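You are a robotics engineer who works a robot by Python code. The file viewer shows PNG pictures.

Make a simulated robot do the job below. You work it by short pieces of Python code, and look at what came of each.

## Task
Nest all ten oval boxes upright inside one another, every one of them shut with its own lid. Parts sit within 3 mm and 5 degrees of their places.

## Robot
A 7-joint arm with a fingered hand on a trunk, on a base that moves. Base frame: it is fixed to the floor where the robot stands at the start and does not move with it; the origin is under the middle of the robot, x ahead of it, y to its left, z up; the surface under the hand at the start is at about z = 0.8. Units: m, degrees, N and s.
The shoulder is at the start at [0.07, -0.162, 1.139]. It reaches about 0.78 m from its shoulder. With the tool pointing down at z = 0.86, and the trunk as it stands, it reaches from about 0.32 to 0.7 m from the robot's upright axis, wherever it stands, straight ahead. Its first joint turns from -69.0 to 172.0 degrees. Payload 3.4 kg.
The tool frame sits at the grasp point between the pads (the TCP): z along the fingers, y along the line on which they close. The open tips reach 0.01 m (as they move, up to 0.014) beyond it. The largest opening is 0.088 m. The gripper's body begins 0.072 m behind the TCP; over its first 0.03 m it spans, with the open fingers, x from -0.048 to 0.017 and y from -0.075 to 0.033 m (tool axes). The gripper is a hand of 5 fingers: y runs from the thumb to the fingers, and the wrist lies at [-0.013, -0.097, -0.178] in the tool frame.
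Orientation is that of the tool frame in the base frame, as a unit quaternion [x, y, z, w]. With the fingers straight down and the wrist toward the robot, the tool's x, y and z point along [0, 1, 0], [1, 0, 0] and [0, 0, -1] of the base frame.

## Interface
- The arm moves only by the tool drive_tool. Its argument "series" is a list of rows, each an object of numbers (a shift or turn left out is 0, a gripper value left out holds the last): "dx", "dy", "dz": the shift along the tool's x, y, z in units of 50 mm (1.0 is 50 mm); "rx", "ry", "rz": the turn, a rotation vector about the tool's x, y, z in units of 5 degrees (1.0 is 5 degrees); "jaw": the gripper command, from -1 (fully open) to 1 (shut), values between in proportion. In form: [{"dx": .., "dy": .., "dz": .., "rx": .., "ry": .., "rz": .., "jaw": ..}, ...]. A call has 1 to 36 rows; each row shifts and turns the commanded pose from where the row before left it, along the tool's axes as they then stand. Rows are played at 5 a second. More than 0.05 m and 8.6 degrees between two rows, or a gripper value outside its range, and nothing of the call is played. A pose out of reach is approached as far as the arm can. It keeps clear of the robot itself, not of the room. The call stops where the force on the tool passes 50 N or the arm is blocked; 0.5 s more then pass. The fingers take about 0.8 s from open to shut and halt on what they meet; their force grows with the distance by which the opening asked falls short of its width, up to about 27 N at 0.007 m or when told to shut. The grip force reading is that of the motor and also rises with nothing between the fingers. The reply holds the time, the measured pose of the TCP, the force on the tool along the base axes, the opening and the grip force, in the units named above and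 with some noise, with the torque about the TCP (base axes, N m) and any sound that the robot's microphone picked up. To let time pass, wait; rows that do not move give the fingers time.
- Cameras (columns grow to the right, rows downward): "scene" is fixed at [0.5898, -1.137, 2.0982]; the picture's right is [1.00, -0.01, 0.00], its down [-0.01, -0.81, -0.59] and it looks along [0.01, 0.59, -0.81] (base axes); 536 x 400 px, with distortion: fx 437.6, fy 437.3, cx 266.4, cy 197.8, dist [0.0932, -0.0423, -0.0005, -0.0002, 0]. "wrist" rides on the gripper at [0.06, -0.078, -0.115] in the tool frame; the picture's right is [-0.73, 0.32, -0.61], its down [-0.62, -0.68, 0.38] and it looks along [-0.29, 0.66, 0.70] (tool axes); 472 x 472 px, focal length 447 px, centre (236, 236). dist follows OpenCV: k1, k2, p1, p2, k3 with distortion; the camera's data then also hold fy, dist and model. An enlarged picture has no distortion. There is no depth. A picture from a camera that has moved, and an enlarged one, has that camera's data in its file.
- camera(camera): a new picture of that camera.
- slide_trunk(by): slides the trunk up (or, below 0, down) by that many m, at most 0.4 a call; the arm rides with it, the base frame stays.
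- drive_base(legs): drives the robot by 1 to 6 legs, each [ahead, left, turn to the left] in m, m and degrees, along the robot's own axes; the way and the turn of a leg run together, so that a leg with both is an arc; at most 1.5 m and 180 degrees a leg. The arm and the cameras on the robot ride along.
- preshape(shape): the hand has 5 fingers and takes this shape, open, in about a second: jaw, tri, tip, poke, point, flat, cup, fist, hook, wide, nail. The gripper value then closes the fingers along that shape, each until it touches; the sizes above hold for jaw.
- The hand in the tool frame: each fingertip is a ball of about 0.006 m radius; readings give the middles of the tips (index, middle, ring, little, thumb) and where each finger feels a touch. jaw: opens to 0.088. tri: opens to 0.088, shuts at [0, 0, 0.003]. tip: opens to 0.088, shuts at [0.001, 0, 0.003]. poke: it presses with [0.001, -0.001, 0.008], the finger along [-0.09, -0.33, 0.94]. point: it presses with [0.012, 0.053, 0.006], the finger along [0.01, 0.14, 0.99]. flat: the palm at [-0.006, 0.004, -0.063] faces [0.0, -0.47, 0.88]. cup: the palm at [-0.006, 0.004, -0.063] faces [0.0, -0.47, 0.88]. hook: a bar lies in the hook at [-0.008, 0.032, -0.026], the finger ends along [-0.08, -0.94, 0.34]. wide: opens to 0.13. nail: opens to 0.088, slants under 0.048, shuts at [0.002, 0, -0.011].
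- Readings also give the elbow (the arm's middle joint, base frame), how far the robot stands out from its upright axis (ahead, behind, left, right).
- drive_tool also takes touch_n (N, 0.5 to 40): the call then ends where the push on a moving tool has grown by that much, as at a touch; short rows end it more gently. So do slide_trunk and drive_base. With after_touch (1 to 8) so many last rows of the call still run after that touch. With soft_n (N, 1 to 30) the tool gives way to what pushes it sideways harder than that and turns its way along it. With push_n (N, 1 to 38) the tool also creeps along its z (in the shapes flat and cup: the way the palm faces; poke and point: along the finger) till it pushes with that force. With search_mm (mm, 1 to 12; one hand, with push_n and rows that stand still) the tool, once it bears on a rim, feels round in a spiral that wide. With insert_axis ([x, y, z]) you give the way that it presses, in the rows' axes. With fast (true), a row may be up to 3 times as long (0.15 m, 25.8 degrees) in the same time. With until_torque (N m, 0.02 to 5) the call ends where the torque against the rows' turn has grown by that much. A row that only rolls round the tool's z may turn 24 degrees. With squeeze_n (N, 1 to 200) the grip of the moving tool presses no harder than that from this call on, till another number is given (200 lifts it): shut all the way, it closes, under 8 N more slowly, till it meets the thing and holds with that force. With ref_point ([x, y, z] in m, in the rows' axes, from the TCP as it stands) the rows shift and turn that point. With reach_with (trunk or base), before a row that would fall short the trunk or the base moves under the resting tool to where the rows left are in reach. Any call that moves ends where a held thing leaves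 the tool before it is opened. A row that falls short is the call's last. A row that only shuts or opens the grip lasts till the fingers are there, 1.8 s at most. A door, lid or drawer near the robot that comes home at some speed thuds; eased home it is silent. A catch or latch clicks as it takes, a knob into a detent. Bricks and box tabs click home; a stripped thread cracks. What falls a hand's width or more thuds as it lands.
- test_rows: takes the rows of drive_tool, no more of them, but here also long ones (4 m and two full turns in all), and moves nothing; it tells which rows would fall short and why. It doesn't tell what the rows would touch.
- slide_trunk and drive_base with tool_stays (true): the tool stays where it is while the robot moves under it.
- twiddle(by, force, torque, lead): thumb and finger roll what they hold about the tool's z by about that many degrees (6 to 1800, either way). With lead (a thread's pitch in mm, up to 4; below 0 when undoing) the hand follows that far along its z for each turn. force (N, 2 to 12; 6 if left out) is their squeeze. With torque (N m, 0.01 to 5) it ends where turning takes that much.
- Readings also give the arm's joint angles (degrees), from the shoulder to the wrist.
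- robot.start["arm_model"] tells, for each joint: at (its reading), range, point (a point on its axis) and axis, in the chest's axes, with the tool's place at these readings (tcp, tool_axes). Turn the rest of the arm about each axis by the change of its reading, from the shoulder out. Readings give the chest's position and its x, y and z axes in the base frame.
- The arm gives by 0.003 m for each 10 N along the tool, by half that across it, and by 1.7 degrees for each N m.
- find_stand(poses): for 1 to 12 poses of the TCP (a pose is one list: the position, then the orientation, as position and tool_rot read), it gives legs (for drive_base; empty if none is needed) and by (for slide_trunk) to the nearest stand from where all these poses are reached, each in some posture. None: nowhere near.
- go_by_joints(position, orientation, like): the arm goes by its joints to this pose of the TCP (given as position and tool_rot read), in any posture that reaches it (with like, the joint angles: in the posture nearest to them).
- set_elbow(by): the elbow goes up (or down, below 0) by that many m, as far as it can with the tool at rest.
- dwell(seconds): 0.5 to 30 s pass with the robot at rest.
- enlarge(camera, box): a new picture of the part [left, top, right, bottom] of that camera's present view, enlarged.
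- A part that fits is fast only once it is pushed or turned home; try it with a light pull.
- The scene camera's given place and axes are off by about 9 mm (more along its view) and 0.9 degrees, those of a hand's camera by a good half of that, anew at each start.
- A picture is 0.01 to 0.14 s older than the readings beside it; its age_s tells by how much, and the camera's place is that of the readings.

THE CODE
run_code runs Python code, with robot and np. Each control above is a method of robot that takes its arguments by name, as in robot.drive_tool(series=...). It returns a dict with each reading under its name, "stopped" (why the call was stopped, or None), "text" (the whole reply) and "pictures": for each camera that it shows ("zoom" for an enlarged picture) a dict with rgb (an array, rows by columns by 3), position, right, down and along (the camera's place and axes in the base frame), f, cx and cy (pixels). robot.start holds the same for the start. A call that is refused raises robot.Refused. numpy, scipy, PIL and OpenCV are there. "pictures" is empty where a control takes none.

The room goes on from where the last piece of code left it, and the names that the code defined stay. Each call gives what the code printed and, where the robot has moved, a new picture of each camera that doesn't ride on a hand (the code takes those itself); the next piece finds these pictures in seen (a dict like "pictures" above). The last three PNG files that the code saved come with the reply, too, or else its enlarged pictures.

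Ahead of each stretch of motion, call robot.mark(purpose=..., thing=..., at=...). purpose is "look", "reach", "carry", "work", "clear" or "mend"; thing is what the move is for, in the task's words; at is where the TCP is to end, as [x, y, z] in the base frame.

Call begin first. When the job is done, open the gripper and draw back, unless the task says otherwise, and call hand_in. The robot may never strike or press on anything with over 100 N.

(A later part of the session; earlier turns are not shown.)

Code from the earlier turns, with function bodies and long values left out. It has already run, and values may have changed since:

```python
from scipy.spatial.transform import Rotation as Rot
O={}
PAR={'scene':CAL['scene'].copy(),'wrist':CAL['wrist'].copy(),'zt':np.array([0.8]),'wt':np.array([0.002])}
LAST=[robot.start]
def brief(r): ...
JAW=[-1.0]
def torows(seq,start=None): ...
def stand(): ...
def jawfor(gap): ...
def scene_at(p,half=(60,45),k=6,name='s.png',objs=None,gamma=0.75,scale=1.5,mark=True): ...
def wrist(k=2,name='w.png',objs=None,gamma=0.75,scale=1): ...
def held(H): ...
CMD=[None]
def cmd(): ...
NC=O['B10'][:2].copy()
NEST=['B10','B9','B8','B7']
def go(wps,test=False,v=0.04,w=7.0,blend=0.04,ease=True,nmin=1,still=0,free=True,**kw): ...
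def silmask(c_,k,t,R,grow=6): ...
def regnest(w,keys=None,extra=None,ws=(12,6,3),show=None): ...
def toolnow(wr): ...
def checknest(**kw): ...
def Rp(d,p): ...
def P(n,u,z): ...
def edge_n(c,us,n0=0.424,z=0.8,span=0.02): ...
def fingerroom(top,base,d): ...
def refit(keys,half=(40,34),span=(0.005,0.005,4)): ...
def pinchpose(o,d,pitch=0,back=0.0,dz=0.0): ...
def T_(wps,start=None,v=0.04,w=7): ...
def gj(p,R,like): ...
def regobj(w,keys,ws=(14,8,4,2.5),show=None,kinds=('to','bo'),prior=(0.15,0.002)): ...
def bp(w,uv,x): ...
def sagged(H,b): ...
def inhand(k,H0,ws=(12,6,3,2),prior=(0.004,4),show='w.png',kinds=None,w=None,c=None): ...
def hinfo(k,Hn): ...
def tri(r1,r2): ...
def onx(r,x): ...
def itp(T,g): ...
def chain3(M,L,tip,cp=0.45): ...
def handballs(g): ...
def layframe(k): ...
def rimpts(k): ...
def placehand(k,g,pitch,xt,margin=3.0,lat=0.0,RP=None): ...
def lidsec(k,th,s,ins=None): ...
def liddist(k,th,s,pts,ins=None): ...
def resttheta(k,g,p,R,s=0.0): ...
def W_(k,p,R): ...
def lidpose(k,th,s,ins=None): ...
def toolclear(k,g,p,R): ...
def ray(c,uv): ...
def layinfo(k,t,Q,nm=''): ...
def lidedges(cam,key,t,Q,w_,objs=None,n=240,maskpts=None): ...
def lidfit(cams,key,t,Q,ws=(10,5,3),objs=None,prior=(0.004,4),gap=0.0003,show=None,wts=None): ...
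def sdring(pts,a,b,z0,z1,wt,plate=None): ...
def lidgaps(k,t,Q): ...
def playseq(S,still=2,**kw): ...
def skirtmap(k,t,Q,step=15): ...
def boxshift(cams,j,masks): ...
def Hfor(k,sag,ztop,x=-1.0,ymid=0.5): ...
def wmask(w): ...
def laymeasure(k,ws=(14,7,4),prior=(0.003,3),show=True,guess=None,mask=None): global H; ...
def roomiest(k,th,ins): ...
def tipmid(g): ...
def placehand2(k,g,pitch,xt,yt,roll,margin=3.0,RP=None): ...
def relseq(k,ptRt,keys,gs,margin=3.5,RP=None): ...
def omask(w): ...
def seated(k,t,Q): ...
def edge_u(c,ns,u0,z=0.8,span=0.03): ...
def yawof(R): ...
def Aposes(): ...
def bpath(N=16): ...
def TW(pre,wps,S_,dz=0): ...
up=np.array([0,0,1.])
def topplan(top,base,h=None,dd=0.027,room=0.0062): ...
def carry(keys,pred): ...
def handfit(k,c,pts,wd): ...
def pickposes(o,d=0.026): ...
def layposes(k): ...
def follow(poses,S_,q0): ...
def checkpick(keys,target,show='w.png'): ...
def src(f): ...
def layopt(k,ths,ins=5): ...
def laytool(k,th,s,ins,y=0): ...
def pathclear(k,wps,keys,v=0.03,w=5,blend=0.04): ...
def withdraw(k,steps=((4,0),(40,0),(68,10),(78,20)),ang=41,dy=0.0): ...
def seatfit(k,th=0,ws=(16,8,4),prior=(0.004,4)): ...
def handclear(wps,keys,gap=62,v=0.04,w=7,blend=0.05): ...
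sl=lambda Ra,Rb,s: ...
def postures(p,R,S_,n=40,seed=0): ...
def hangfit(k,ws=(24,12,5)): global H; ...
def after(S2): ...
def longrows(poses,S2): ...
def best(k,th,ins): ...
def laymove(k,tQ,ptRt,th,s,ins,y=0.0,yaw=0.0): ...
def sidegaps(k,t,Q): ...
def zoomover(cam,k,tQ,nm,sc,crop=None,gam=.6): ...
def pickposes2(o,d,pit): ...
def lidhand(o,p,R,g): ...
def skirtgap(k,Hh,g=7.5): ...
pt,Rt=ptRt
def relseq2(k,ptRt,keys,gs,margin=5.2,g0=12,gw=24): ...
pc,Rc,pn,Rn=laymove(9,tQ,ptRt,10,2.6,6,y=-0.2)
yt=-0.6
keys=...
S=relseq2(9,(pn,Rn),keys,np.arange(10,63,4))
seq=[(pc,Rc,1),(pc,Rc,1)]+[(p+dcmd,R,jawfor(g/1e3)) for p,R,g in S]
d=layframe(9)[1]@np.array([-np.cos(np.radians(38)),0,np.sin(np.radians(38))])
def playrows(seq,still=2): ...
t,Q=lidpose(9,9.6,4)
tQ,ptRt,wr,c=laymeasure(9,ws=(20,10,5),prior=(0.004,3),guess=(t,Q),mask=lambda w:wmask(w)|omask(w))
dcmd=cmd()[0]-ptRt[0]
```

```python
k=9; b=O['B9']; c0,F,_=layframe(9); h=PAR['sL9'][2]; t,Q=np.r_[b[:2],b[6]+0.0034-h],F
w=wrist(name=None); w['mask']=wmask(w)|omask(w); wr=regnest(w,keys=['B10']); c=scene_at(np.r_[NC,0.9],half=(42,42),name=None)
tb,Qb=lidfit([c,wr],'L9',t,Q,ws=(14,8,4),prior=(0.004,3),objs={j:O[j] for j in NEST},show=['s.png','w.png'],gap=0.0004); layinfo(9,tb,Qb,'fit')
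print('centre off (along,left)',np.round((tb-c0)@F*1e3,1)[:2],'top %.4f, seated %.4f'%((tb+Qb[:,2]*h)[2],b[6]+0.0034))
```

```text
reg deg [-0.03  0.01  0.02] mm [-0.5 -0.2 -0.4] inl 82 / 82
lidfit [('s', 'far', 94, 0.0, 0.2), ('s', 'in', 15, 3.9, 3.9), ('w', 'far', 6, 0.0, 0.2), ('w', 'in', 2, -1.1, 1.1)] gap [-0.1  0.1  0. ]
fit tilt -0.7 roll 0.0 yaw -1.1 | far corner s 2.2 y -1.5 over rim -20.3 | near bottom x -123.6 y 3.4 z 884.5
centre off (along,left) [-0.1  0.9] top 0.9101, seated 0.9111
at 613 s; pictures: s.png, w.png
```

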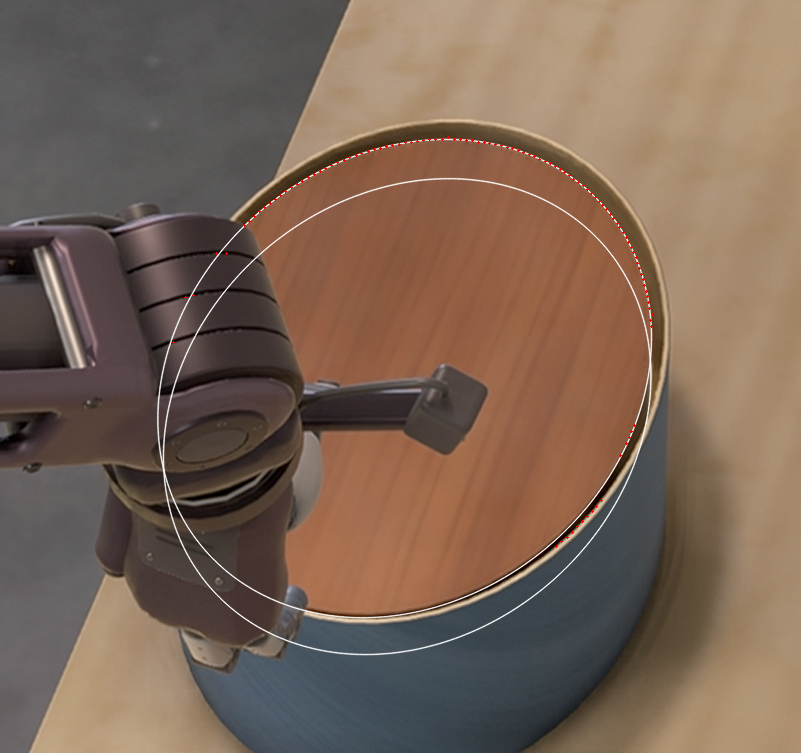

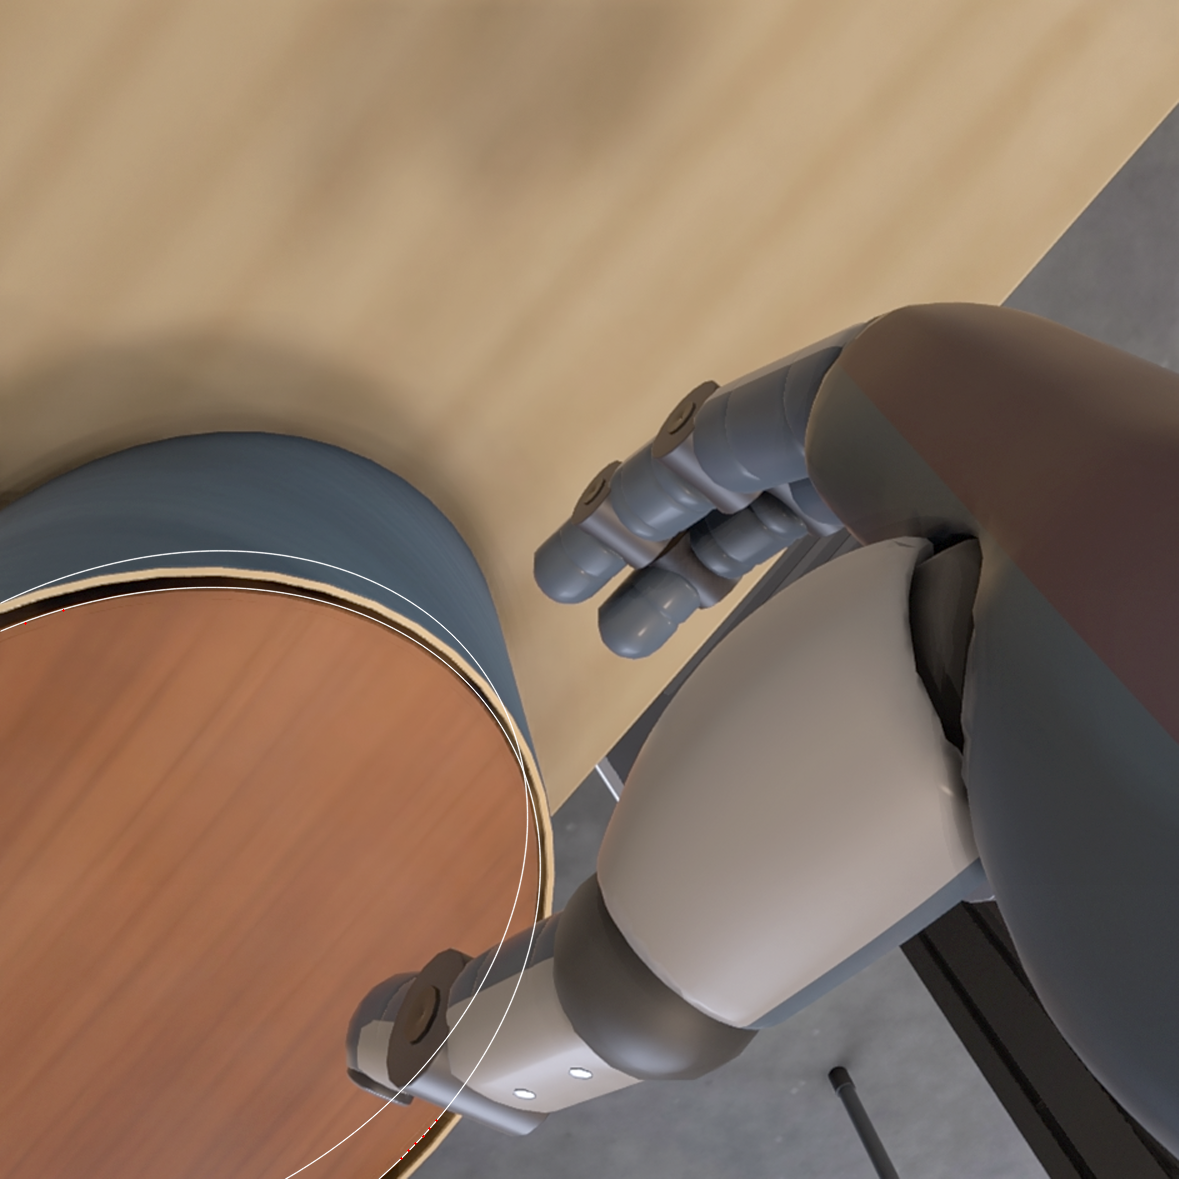

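```python
seated(9,tb,Qb); refit(['L10'],half=(52,42)); print(O['L10']); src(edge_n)
for pit in(0,-6,-10,-13):
    P10=pickposes2(O['L10'],0.026,pit); print(pit,[lidhand(O['L10'],P10[1][0],P10[1][1],g) for g in(58,44,30,4)])
```

```text
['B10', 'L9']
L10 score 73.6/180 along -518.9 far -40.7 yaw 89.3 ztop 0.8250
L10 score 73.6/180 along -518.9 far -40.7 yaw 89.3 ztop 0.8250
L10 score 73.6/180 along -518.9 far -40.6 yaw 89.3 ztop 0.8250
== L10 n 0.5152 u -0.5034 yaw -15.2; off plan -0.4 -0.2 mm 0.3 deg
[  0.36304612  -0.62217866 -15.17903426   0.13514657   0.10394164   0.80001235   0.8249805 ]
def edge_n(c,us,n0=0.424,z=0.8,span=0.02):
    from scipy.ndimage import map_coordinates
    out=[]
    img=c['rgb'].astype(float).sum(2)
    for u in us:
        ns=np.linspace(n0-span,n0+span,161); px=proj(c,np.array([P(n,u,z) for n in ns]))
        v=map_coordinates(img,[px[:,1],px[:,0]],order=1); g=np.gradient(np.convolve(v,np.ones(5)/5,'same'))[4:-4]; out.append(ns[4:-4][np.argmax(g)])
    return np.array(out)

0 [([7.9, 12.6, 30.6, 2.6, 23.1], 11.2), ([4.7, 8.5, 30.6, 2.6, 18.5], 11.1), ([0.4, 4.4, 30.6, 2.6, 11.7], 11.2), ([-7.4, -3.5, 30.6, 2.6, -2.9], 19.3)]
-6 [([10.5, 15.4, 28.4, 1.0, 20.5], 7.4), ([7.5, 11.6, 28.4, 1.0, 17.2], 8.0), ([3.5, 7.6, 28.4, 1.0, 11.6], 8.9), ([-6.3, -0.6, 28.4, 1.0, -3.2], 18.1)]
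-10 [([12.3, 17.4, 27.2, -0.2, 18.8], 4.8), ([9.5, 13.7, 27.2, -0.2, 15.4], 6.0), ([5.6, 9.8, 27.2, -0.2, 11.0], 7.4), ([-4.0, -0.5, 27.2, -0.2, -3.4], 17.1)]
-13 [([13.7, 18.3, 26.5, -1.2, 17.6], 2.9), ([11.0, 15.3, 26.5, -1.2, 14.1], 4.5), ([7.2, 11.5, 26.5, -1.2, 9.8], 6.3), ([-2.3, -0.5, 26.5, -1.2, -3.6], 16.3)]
at 613 s; pictures: s.png
```

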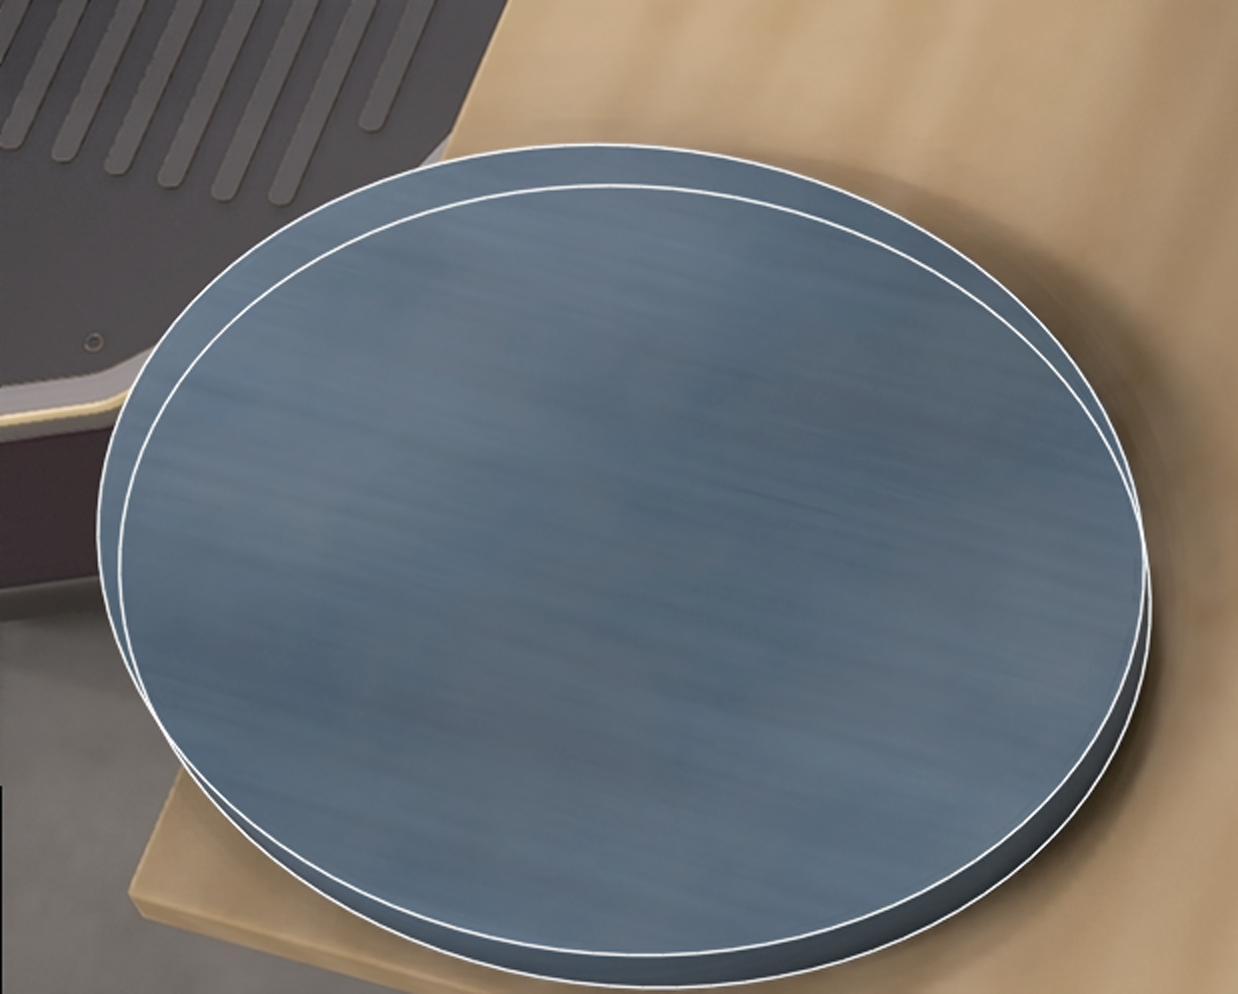

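```python
cE=scene_at(P(0.43,-0.45,0.8),half=(52,42),name=None); print(edge_n(cE,[-0.61,-0.6,-0.59,-0.40,-0.38,-0.36,-0.33]))
P10=pickposes2(O['L10'],0.0265,-11); pk,Rk=P10[1]; pk0=P10[0][0]; p0,R0=cmd(); qn=np.array(LAST[0]['joint angles'])
for s,g in((0.4,64),(0.5,64),(0.6,62),(0.7,58),(0.8,52),(0.9,46),(1,40)): print(s,g,lidhand(O['L10'],pk0+s*(pk-pk0),Rk,g))
H=Hfor(10,16,-23); layopt_=[(th,toolclear(10,4,*laytool(10,th,2,5)),round(np.degrees(-np.arcsin(laytool(10,th,2,5)[1][2,2])),1)) for th in(5,6,7,8,9)]; print(layopt_)
pl,Rl=laytool(10,7.5,2.5,-18); ph=pl+0.03*up
for pm_,f,pit in(([0.34,-0.46,0.96],0.62,4),([0.32,-0.44,0.96],0.64,4),([0.34,-0.48,0.95],0.6,0)):
    wps=[(np.array(pm_),Rp(76+f*(-15-76),pit),JAW[0]),(pk0+[-0.005,0.025,0.05],sl(R0,Rk,0.97),JAW[0]),(pk0,Rk,jawfor(0.066))]
    pm=pk+0.45*(ph-pk); pm[2]=ph[2]-0.01; car=[(pm,sl(Rk,Rl,0.45)),(ph,Rl),(pl,Rl)]
    go(wps+P10[1:]+car,test=True,blend=0.06,v=0.05,w=8); print(handclear(wps,['B10','L10'],blend=0.06),follow([(p0,R0)]+[w[:2] for w in wps]+P10[1:]+car,stand(),qn))
```

```text
[0.405   0.405   0.406   0.4235  0.4235  0.4235  0.42325]
0.4 64 ([10.7, 9.6, 67.2, 40.1, 37.7], 44.9)
0.5 64 ([8.8, 7.8, 60.4, 33.2, 34.2], 37.9)
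0.6 62 ([8.5, 7.3, 53.5, 26.3, 30.1], 31.3)
0.7 58 ([8.7, 8.5, 46.6, 19.5, 25.4], 24.7)
0.8 52 ([8.8, 10.0, 39.8, 12.6, 20.7], 18.2)
0.9 46 ([8.6, 12.0, 33.1, 5.8, 17.1], 11.8)
1 40 ([9.1, 13.4, 26.4, -1.0, 13.7], 5.4)
[(5, (-4.5, 1), np.float64(-11.0)), (6, (0.1, 1), np.float64(-10.0)), (7, (4.7, 1), np.float64(-9.0)), (8, (9.3, 1), np.float64(-8.0)), (9, (13.8, 1), np.float64(-7.0))]
31 every row is in reach
[84, 93, 105, 120, 137, 141, 134, 125, 111, 94, 79, 64, 49, 38, 35, 37, 33, 32] ([18, 33, 24, 37, 44, 43, 34, 5, 6], array([  83.,   21., -141.,   59., -153.,  -51.,   49.]))
33 every row is in reach
[84, 91, 102, 116, 132, 142, 134, 127, 117, 107, 91, 75, 57, 44, 37, 37, 33, 32] ([18, 21, 25, 37, 44, 43, 34, 5, 6], array([  83.,   21., -141.,   59., -153.,  -51.,   49.]))
31 every row is in reach
[84, 93, 107, 124, 142, 135, 126, 112, 94, 79, 66, 54, 42, 33, 34, 37, 33, 32] ([18, 41, 27, 37, 41, 37, 34, 20, 24], array([ 55.,  29., -74.,  59., -49.,  57., -92.]))
at 613 s; pictures: scene, 2679_zoom.png, 2680_zoom.png, 2681_zoom.png
```

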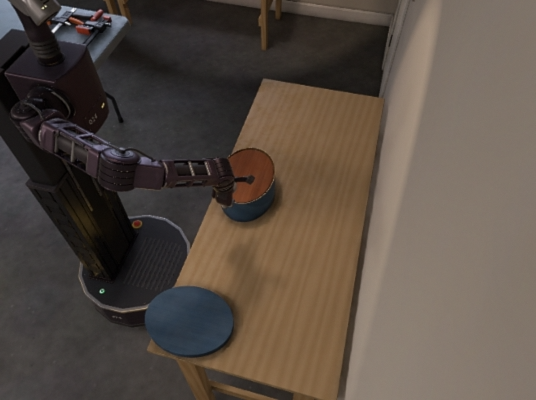

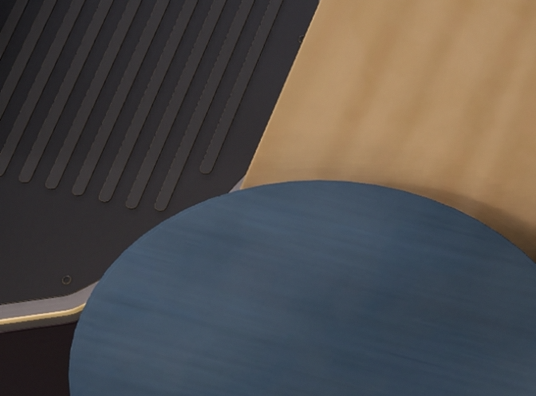

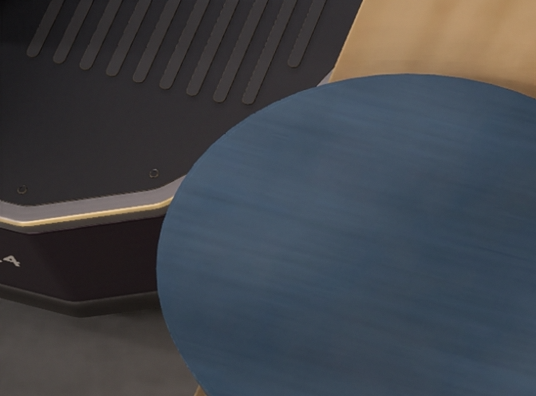

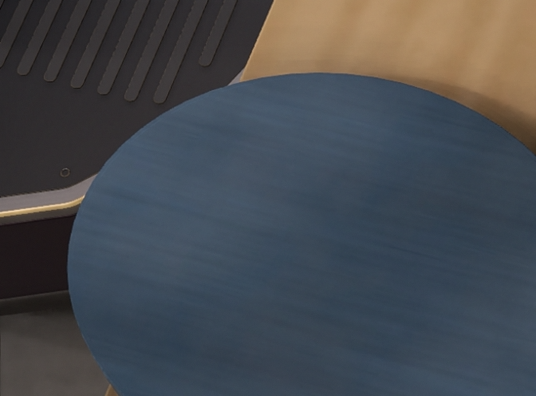

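```python
robot.mark(purpose='reach',thing='lid 10',at=[float(x) for x in pk])
r=go(wps,blend=0.06,still=2)
checknest(); print(O['L9'])
pt,Rt=checkpick(['L10'],pk0)
```

```text
t 618.4 stop None p [0.1886, -0.578, 0.8223] yaw -14.6 zaxis [ 0.947 -0.254  0.194] F [-0.4, 0.0, 0.7] T [0.0, -0.01, 0.02] gap 0.0642 ff 0.0
   q [-30.1, 24.0, 17.5, 77.2, -44.0, 22.4, -113.0] base [-0.0239, -0.0955, -14.8] chest [-0.0254, -0.0964, 1.2978] {'mean force': [0.01, -0.23, -0.34], "joints allow a turn about the tool's z of": [60.0, -50.0]}
   rows 20 err mm [ 1.1 -2.4 -2.4] deg [ 0.03 -0.23  0.18]
[361] L9 along -1.8 far -1.2 mm yaw -0.9 ztop 0.9111 inl 140 / 143
B10 abs -0.3 0.1 yaw -0.1
L9 abs -1.8 -1.2 yaw -0.9  rel -1.5 -1.2 |2.0| yaw -0.8
[ 0.52654518 -0.13009509 75.13471637  0.12353972  0.09474568  0.88695384  0.91109395]
reg deg [0.04 0.05 0.01] mm [ 2.9  0.1 -1. ] inl 100 / 104
true - target (tool axes) [1.  4.8 3.4] [ 0.08 -0.22  0.08]
at 618 s; pictures: scene, s.png, w.png
```

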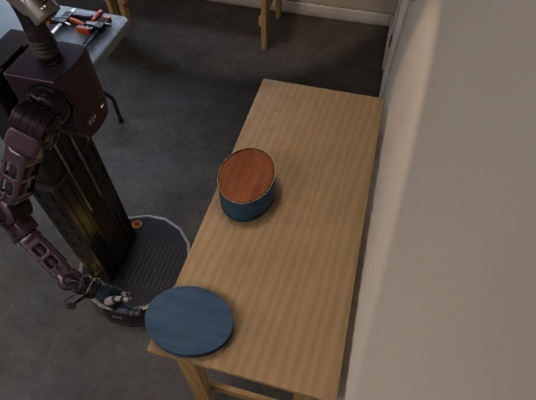

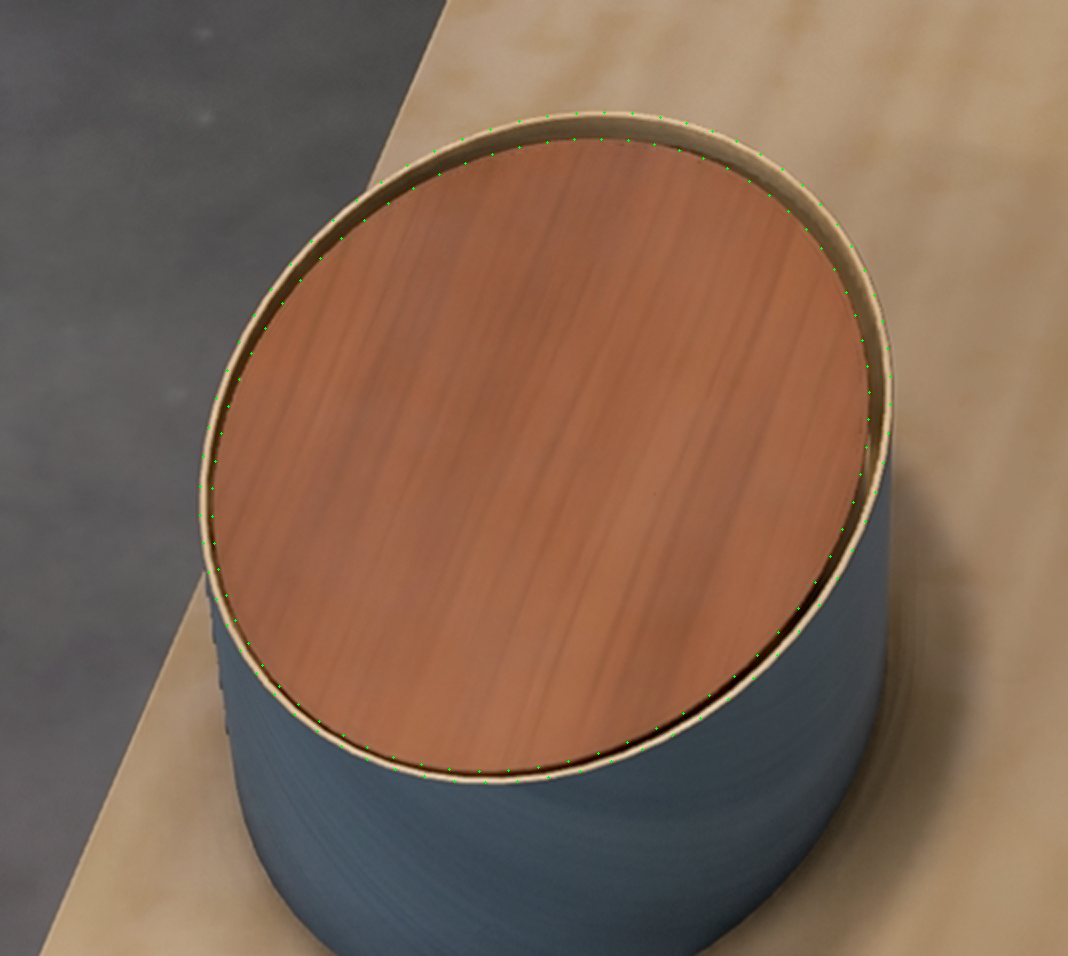

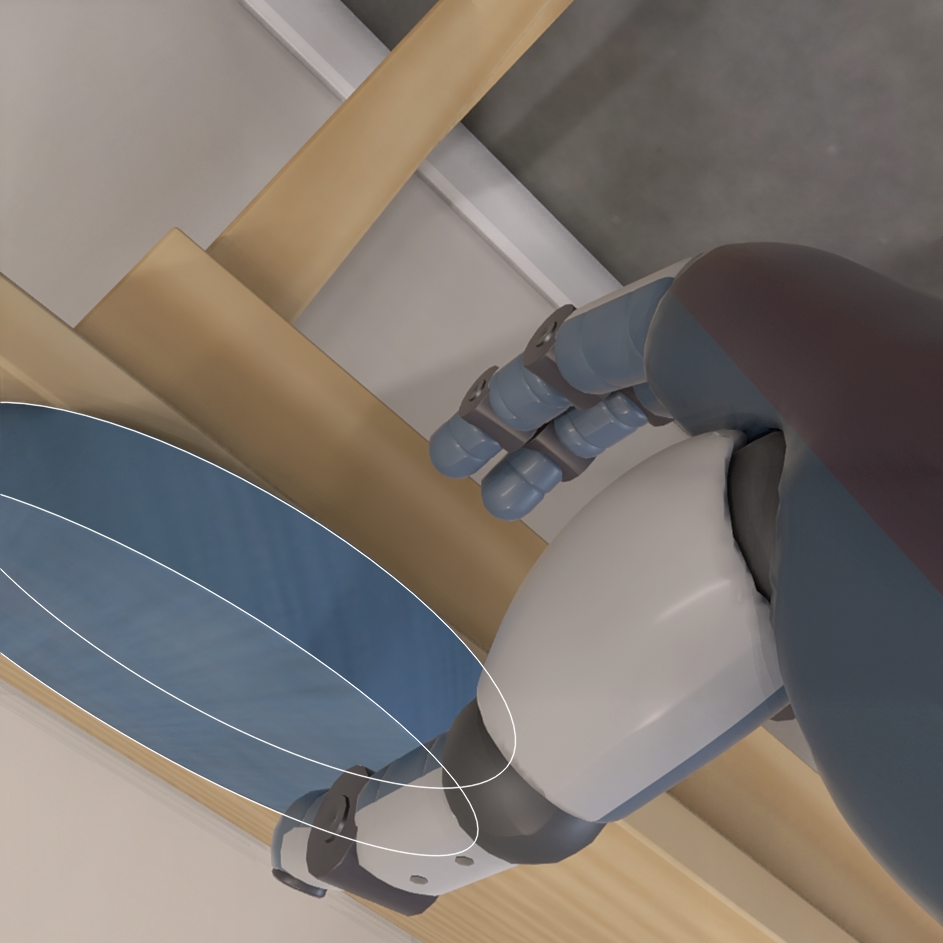

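```python
off=cmd()[0]-pt; print(np.round(off*1e3,1)); tgt=pk+off; mid=pk0+0.62*(pk-pk0)+off
r=go([(mid,Rk,jawfor(0.062)),(tgt,Rk,jawfor(0.044))],v=0.012,blend=0.005,still=2); print(r.get('touch'))
pt,Rt=checkpick(['L10'],pk); print(lidhand(O['L10'],pt,Rt,44))
```

```text
[-3.2  0.6  2.5]
t 620.7 stop None p [0.253, -0.5942, 0.8243] yaw -14.4 zaxis [ 0.948 -0.255  0.192] F [-0.3, -0.1, 0.5] T [-0.03, 0.06, 0.01] gap 0.0432 ff 0.0
   q [-20.2, 28.5, 9.6, 72.9, -45.8, 16.6, -107.7] base [-0.0239, -0.0956, -14.8] chest [-0.0252, -0.0965, 1.2978] {'mean force': [-0.26, 0.15, 0.31], "joints allow a turn about the tool's z of": [50.0, -40.0]}
   rows 10 err mm [ 1.1 -0.8 -0.9] deg [ 0.11 -0.07  0.12]
None
reg deg [0.08 0.04 0.02] mm [ 2.3  0.7 -1.6] inl 103 / 115
true - target (tool axes) [ 0.2 -0.7 -0.6] [ 0.12 -0.11  0.1 ]
([9.4, 13.6, 26.9, -0.4, 15.6], 5.6)
at 621 s; pictures: scene, w.png
```

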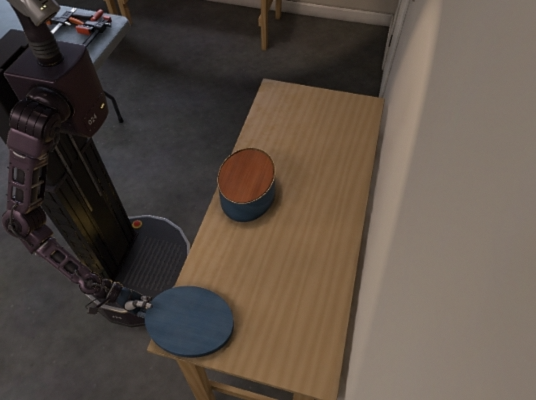

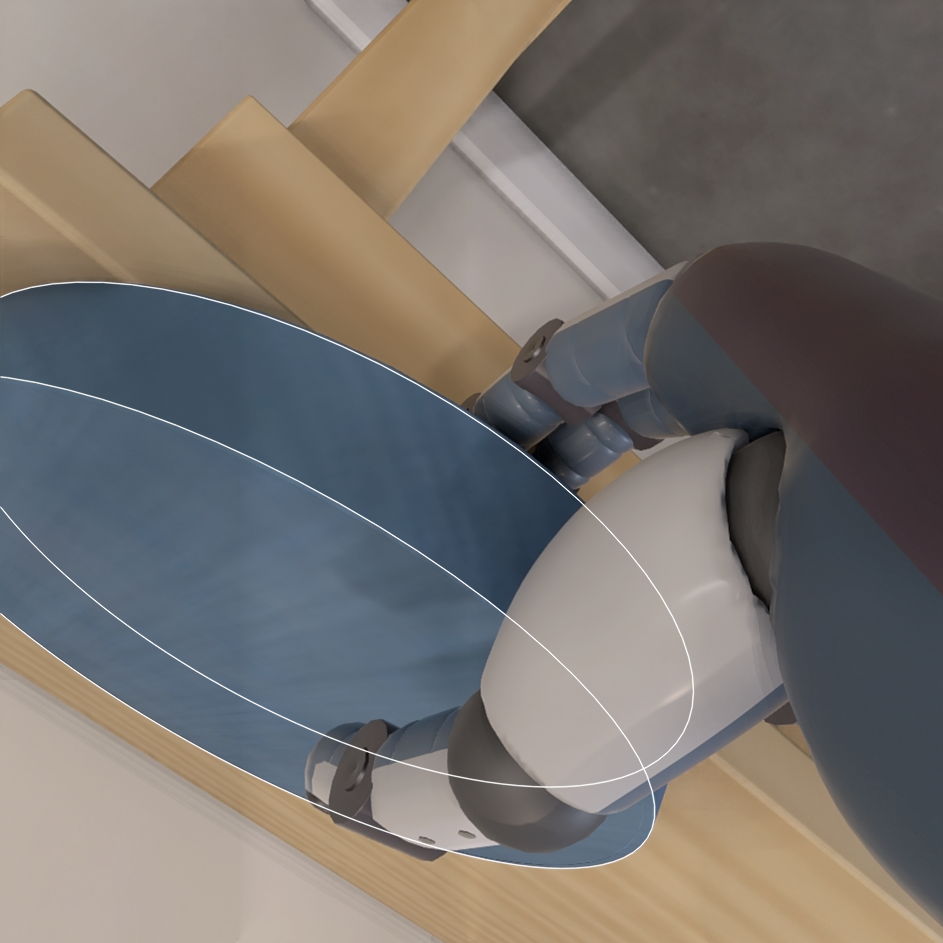

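```python
r=robot.drive_tool(series=[dict(jaw=jawfor(g)) for g in(.028,.014)]+[dict(jaw=1),dict(jaw=1)]); JAW[0]=1; brief(r); print(r['fingertips'])
assert 0.003<r['finger_gap']<0.014
H=Hfor(10,16,-23); robot.mark(purpose='carry',thing='lid 10',at=[float(x) for x in laytool(10,7.5,2,5)[0]])
p0,R0=cmd(); r=go([(p0+0.06*up,R0)],v=0.008,still=2); print(r['fingertips'])
c,w=hangfit(10,ws=(34,16,6)); print([(th,toolclear(10,4,*laytool(10,th,2,5)),round(np.degrees(-np.arcsin(laytool(10,th,2,5)[1][2,2])),1)) for th in(6,7,8,9)])
```

```text
t 623.6 stop None p [0.2526, -0.5946, 0.8244] yaw -14.0 zaxis [ 0.945 -0.255  0.203] F [1.0, 0.1, 0.3] T [-0.09, -0.32, -0.05] gap 0.0102 ff 26.8
   q [-19.9, 27.7, 10.5, 72.3, -45.7, 17.7, -108.7] base [-0.0239, -0.0956, -14.8] chest [-0.0251, -0.0965, 1.2978] {'mean force': [0.2, 0.13, 0.45], 'touch': [[0.0101, 0.0187, -0.0251], [-0.0147, 0.0024, 0.0056], None, None, [0.0011, -0.0027, 0.0003]], "joints allow a turn about the tool's z of": [50.0, -40.0]}
[[0.0089, 0.0073, 0.0012], [-0.0123, 0.0055, -0.0005], [-0.0212, -0.0051, -0.0546], [-0.0309, -0.0048, -0.0587], [0.0007, -0.0067, 0.0]]
t 626.8 stop None p [0.2528, -0.5929, 0.8855] yaw -14.9 zaxis [ 0.949 -0.254  0.187] F [0.6, -1.2, -0.7] T [0.04, 0.08, -0.01] gap 0.0091 ff 27.0
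   q [-29.8, 40.9, 4.2, 90.6, -42.6, 2.3, -96.2] base [-0.0239, -0.0956, -14.8] chest [-0.0251, -0.0969, 1.2978] {'mean force': [-0.16, -0.21, -0.93], 'touch': [[0.008, 0.0037, 0.002], [-0.007, 0.0036, 0.0057], None, None, [0.0007, -0.0023, -0.0019]], "joints allow a turn about the tool's z of": [80.0, -120.0]}
   rows 12 err mm [0.2 1.  0.9] deg [0.02 0.27 0.1 ]
[[0.0072, 0.0069, 0.001], [-0.008, 0.0059, 0.0016], [-0.0214, -0.0044, -0.055], [-0.0313, -0.0048, -0.0584], [0.0011, -0.0047, 0.0007]]
lidfit [('s', 'far', 115, 0.0, 0.2), ('s', 'in', 79, -0.2, 0.4), ('s', 'bo', 68, 0.3, 0.4), ('w', 'far', 112, 0.1, 0.2), ('w', 'in', 29, -0.7, 0.7), ('w', 'bo', 31, 1.1, 1.1)] gap [-2.   0.4 -0.2]
in hand: apex top [ -1.2  -6.5 -19.9] sag 17.5 yaw 3.7 roll 1.0
[(6, (0.8, 1), np.float64(-11.4)), (7, (5.4, 1), np.float64(-10.5)), (8, (10.0, 1), np.float64(-9.5)), (9, (14.6, 1), np.float64(-8.5))]
at 627 s; pictures: scene, s.png, w.png
```

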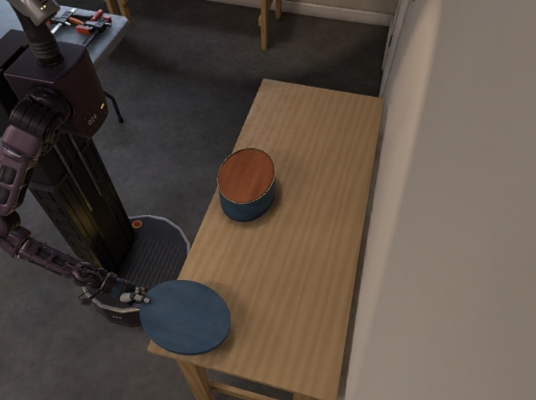

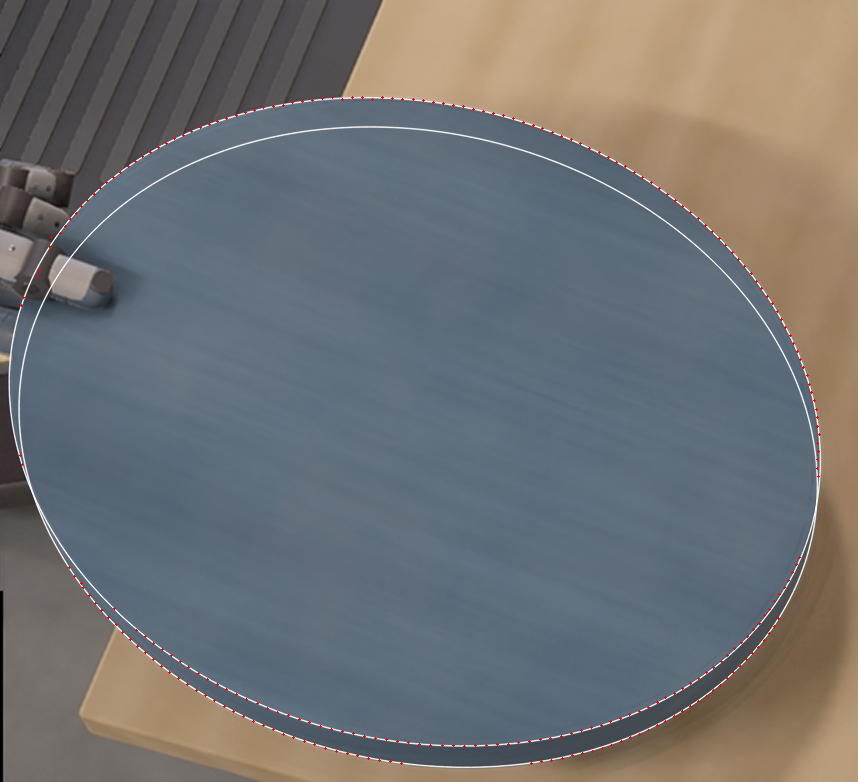

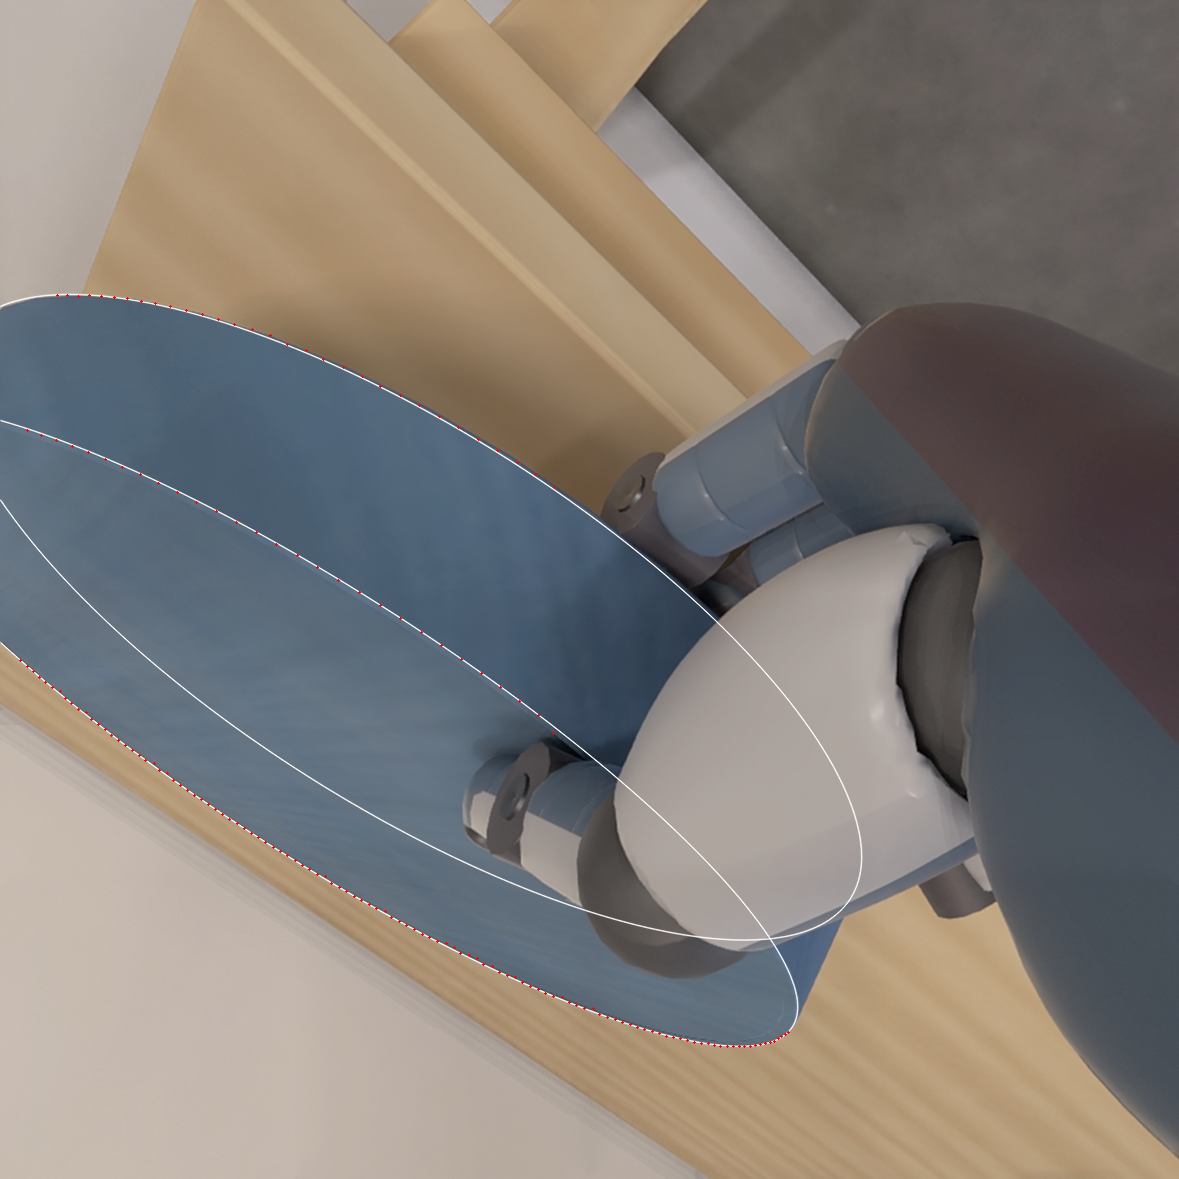

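```python
p0,R0=cmd(); pl,Rl=laytool(10,7.5,2.5,-26); ph=pl+0.025*up
pm=p0+0.45*(ph-p0); pm[2]=ph[2]
wps=[(pm,sl(R0,Rl,0.42)),(ph,Rl),(pl,Rl)]; go(wps,test=True,v=0.022,w=3.6); cl=pathclear(10,wps,['B10'],v=0.022,w=3.6); print(cl,np.round(ph,3))
print(follow([(p0,R0)]+wps,stand(),LAST[0]['joint angles']))
```

```text
30 every row is in reach
[282, 259, 236, 212, 189, 165, 142, 120, 99, 82, 70, 61, 57, 56, 54, 53, 53, 53, 52, 52, 52, 52, 52, 51, 51, 50, 47, 41, 32, 26] [ 0.502 -0.234  1.022]
([36, 31, 19, 20], array([ 59.,  28., -79.,  55., -42.,  61., -98.]))
at 627 s; pictures: scene
```

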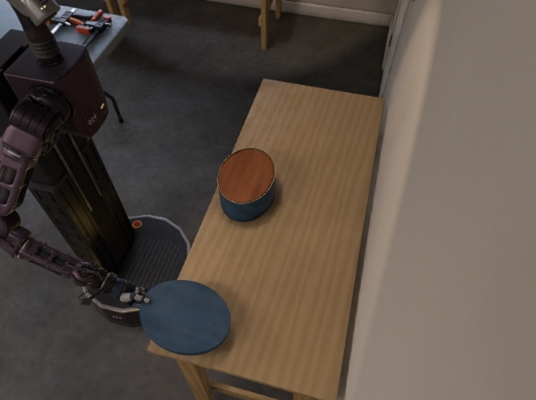

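```python
r=go(wps,v=0.022,w=3.6,still=2); print(r['fingertips'])
def laymeasure10(ws=(14,7,4),prior=(0.003,3),guess=None,mask=None):
    global H
    k=10; key='L10'; w=wrist(name=None); w['mask']=wmask(w) if mask is None else mask(w); t,Q=guess or held(H)
    try: wr=regnest(w,keys=['B10'],extra=silmask(w,key,t,Q,grow=14)); gp=0.0006
    except Exception as e: print('no reg'); wr=w; gp=0.001
    pt,Rt=toolnow(wr); t0,Q0=guess or (pt+Rt@H[0],Rt@H[1]); c=scene_at(np.r_[NC,t0[2]+0.005],half=(46,46),name=None)
    tb,Qb=lidfit([c,wr],key,t0,Q0,ws=ws,prior=prior,objs={j:O[j] for j in NEST},show=['s.png','w.png'],gap=gp)
    for nm,t,Q in(('guess',t0,Q0),('both',tb,Qb)): layinfo(k,t,Q,nm)
    H=(Rt.T@(tb-pt),Rt.T@Qb); hinfo(key,H); print('true-cmd',np.round((pt-cmd()[0])*1e3,1),'hand clear',toolclear(k,max(LAST[0]['finger_gap']*1e3,9)-5*(LAST[0]['finger_force']>10),pt,Rt),lidgaps(k,tb,Qb))
    return (tb,Qb),(pt,Rt),wr,c
tQ,ptRt,wr,c=laymeasure10(ws=(26,14,7,4),prior=(0.005,4))
```

```text
t 633.9 stop None p [0.5022, -0.2348, 0.9967] yaw 74.9 zaxis [0.178 0.969 0.172] F [0.4, 0.0, -1.1] T [-0.13, -0.01, 0.04] gap 0.009 ff 26.6
   q [55.8, 27.8, -72.3, 55.3, -47.9, 62.7, -96.1] base [-0.0239, -0.0956, -14.8] chest [-0.0244, -0.096, 1.3017] {'mean force': [-0.03, -0.12, -0.94], 'touch': [[0.0064, 0.0039, 0.003], [-0.0048, 0.0053, 0.0061], None, None, [-0.001, -0.0021, -0.0005]], "joints allow a turn about the tool's z of": [20.0, -70.0]}
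   rows 32 err mm [ 0.6 -0.4 -0.3] deg [-0.06 -0.23 -0.16]
[[0.0059, 0.0062, 0.0021], [-0.0059, 0.0068, 0.0007], [-0.0214, -0.0044, -0.055], [-0.0313, -0.0048, -0.0584], [-0.001, -0.0056, -0.0007]]
reg deg [-0.01  0.02  0.02] mm [-0.1  0.1 -0.3] inl 89 / 90
lidfit [('s', 'far', 124, 0.1, 0.1), ('s', 'in', 87, -0.4, 0.4), ('s', 'bo', 79, 0.3, 0.6), ('w', 'far', 107, 0.0, 0.3), ('w', 'in', 28, -0.4, 0.5), ('w', 'bo', 32, 1.8, 2.0)] gap [ 0.1 -0.4 -0.3]
guess tilt 7.5 roll -0.3 yaw -0.2 | far corner s 2.4 y -1.0 over rim 25.2 | near bottom x -132.9 y -0.2 z 974.5
both tilt 7.3 roll -1.1 yaw -3.6 | far corner s -0.7 y -15.4 over rim 28.1 | near bottom x -135.5 y 1.2 z 976.4
in hand: apex top [ -2.9  -8.9 -22.1] sag 17.4 yaw 7.2 roll 0.7
true-cmd [-0.3  0.1 -0.5] hand clear (38.0, 1) [('B10', 27.7, [131.0, -2.0, 914.0])]
at 634 s; pictures: scene, s.png, w.png
```

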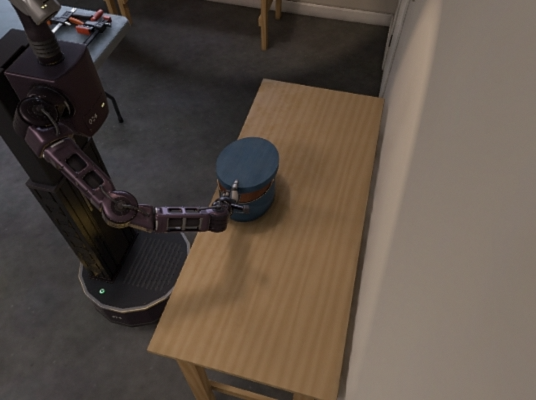

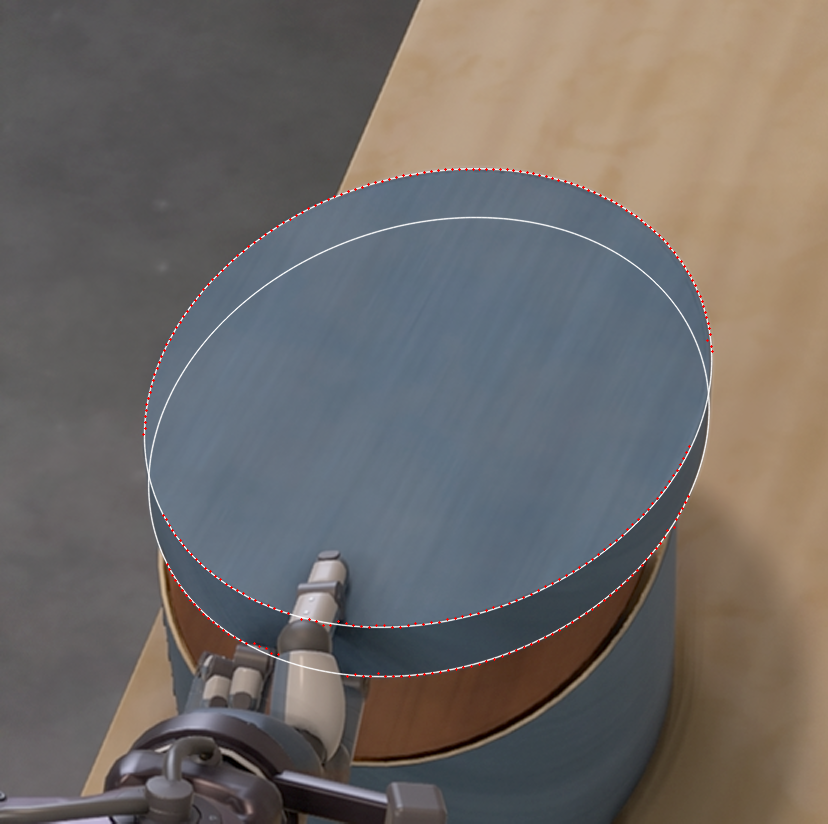

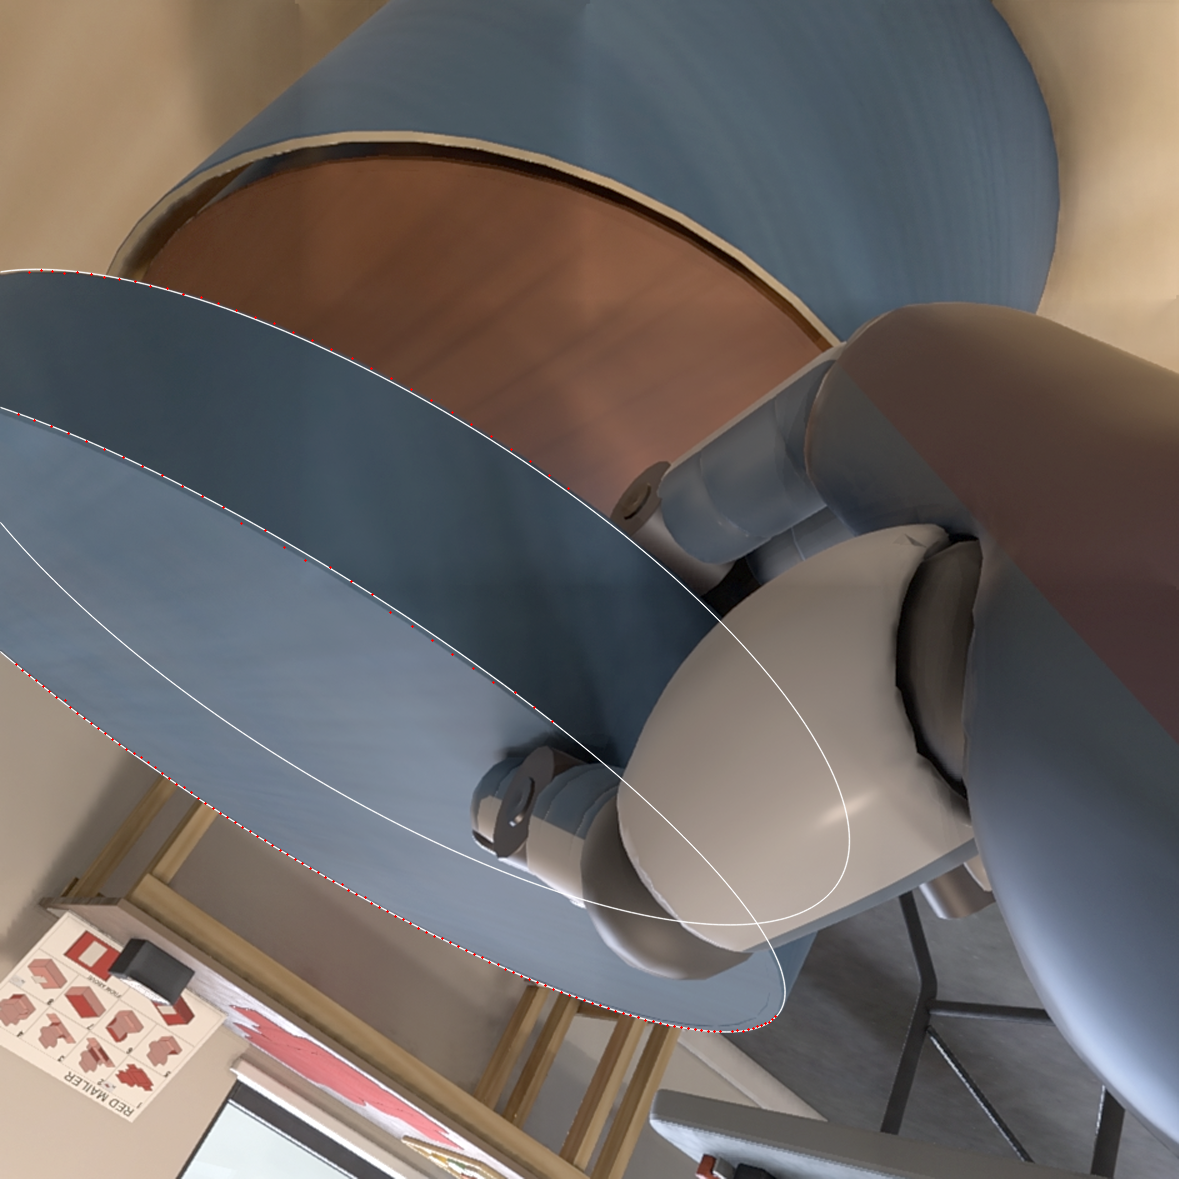

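```python
pc1,Rc1,_,_=laymove(10,tQ,ptRt,7.3,4.5,-16); pc,Rc,pn,Rn=laymove(10,tQ,ptRt,7.3,4.5,-5); print(toolclear(10,4,pn,Rn)); go([(pc1,Rc1),(pc,Rc)],test=True,v=0.005,w=0.9)
r=go([(pc1,Rc1),(pc,Rc)],v=0.005,w=0.9,blend=0.006,still=2); print(r['fingertips'])
tQ,ptRt,wr,c=laymeasure10(ws=(18,10,6,4),prior=(0.003,2.5))
```

```text
(15.0, 1)
9 every row is in reach
t 636.2 stop None p [0.502, -0.2309, 0.973] yaw 83.6 zaxis [0.123 0.977 0.172] F [0.5, -0.3, -0.5] T [-0.11, 0.02, -0.01] gap 0.009 ff 27.0
   q [55.8, 21.4, -72.1, 42.2, -47.3, 69.8, -103.2] base [-0.0239, -0.0956, -14.8] chest [-0.0243, -0.0959, 1.3017] {'mean force': [-0.43, -0.54, -1.08], 'touch': [[0.0067, 0.004, 0.003], [-0.004, 0.0038, 0.006], None, None, [-0.0007, -0.0018, -0.0006]], "joints allow a turn about the tool's z of": [10.0, -70.0]}
   rows 11 err mm [-1.1 -0.8 -0.6] deg [-0.21 -0.17 -0.06]
[[0.0059, 0.0062, 0.0021], [-0.0059, 0.0068, 0.0007], [-0.0214, -0.0044, -0.055], [-0.0313, -0.0048, -0.0584], [-0.0001, -0.0048, -0.0005]]
reg deg [-0.03  0.03  0.06] mm [-0.8 -0.3 -0.7] inl 71 / 75
lidfit [('s', 'far', 124, -0.1, 0.2), ('s', 'in', 88, -0.5, 0.7), ('s', 'bo', 77, 0.3, 0.3), ('w', 'far', 108, 0.2, 0.4), ('w', 'in', 28, -0.2, 1.9), ('w', 'bo', 32, 2.2, 2.6)] gap [ 0.6 -0.5 -0. ]
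guess tilt 7.3 roll -0.1 yaw -0.0 | far corner s 4.3 y 0.7 over rim 4.6 | near bottom x -131.1 y 0.9 z 952.7
both tilt 7.6 roll 0.6 yaw 0.2 | far corner s 3.8 y 2.3 over rim 3.1 | near bottom x -131.3 y 1.4 z 953.0
in hand: apex top [ -3.1  -9.1 -22.1] sag 17.7 yaw 7.0 roll 1.3
true-cmd [-0.5  0.6 -0.6] hand clear (14.4, 1) [('B10', 4.6, [129.0, -19.0, 914.0])]
at 636 s; pictures: scene, s.png, w.png
```

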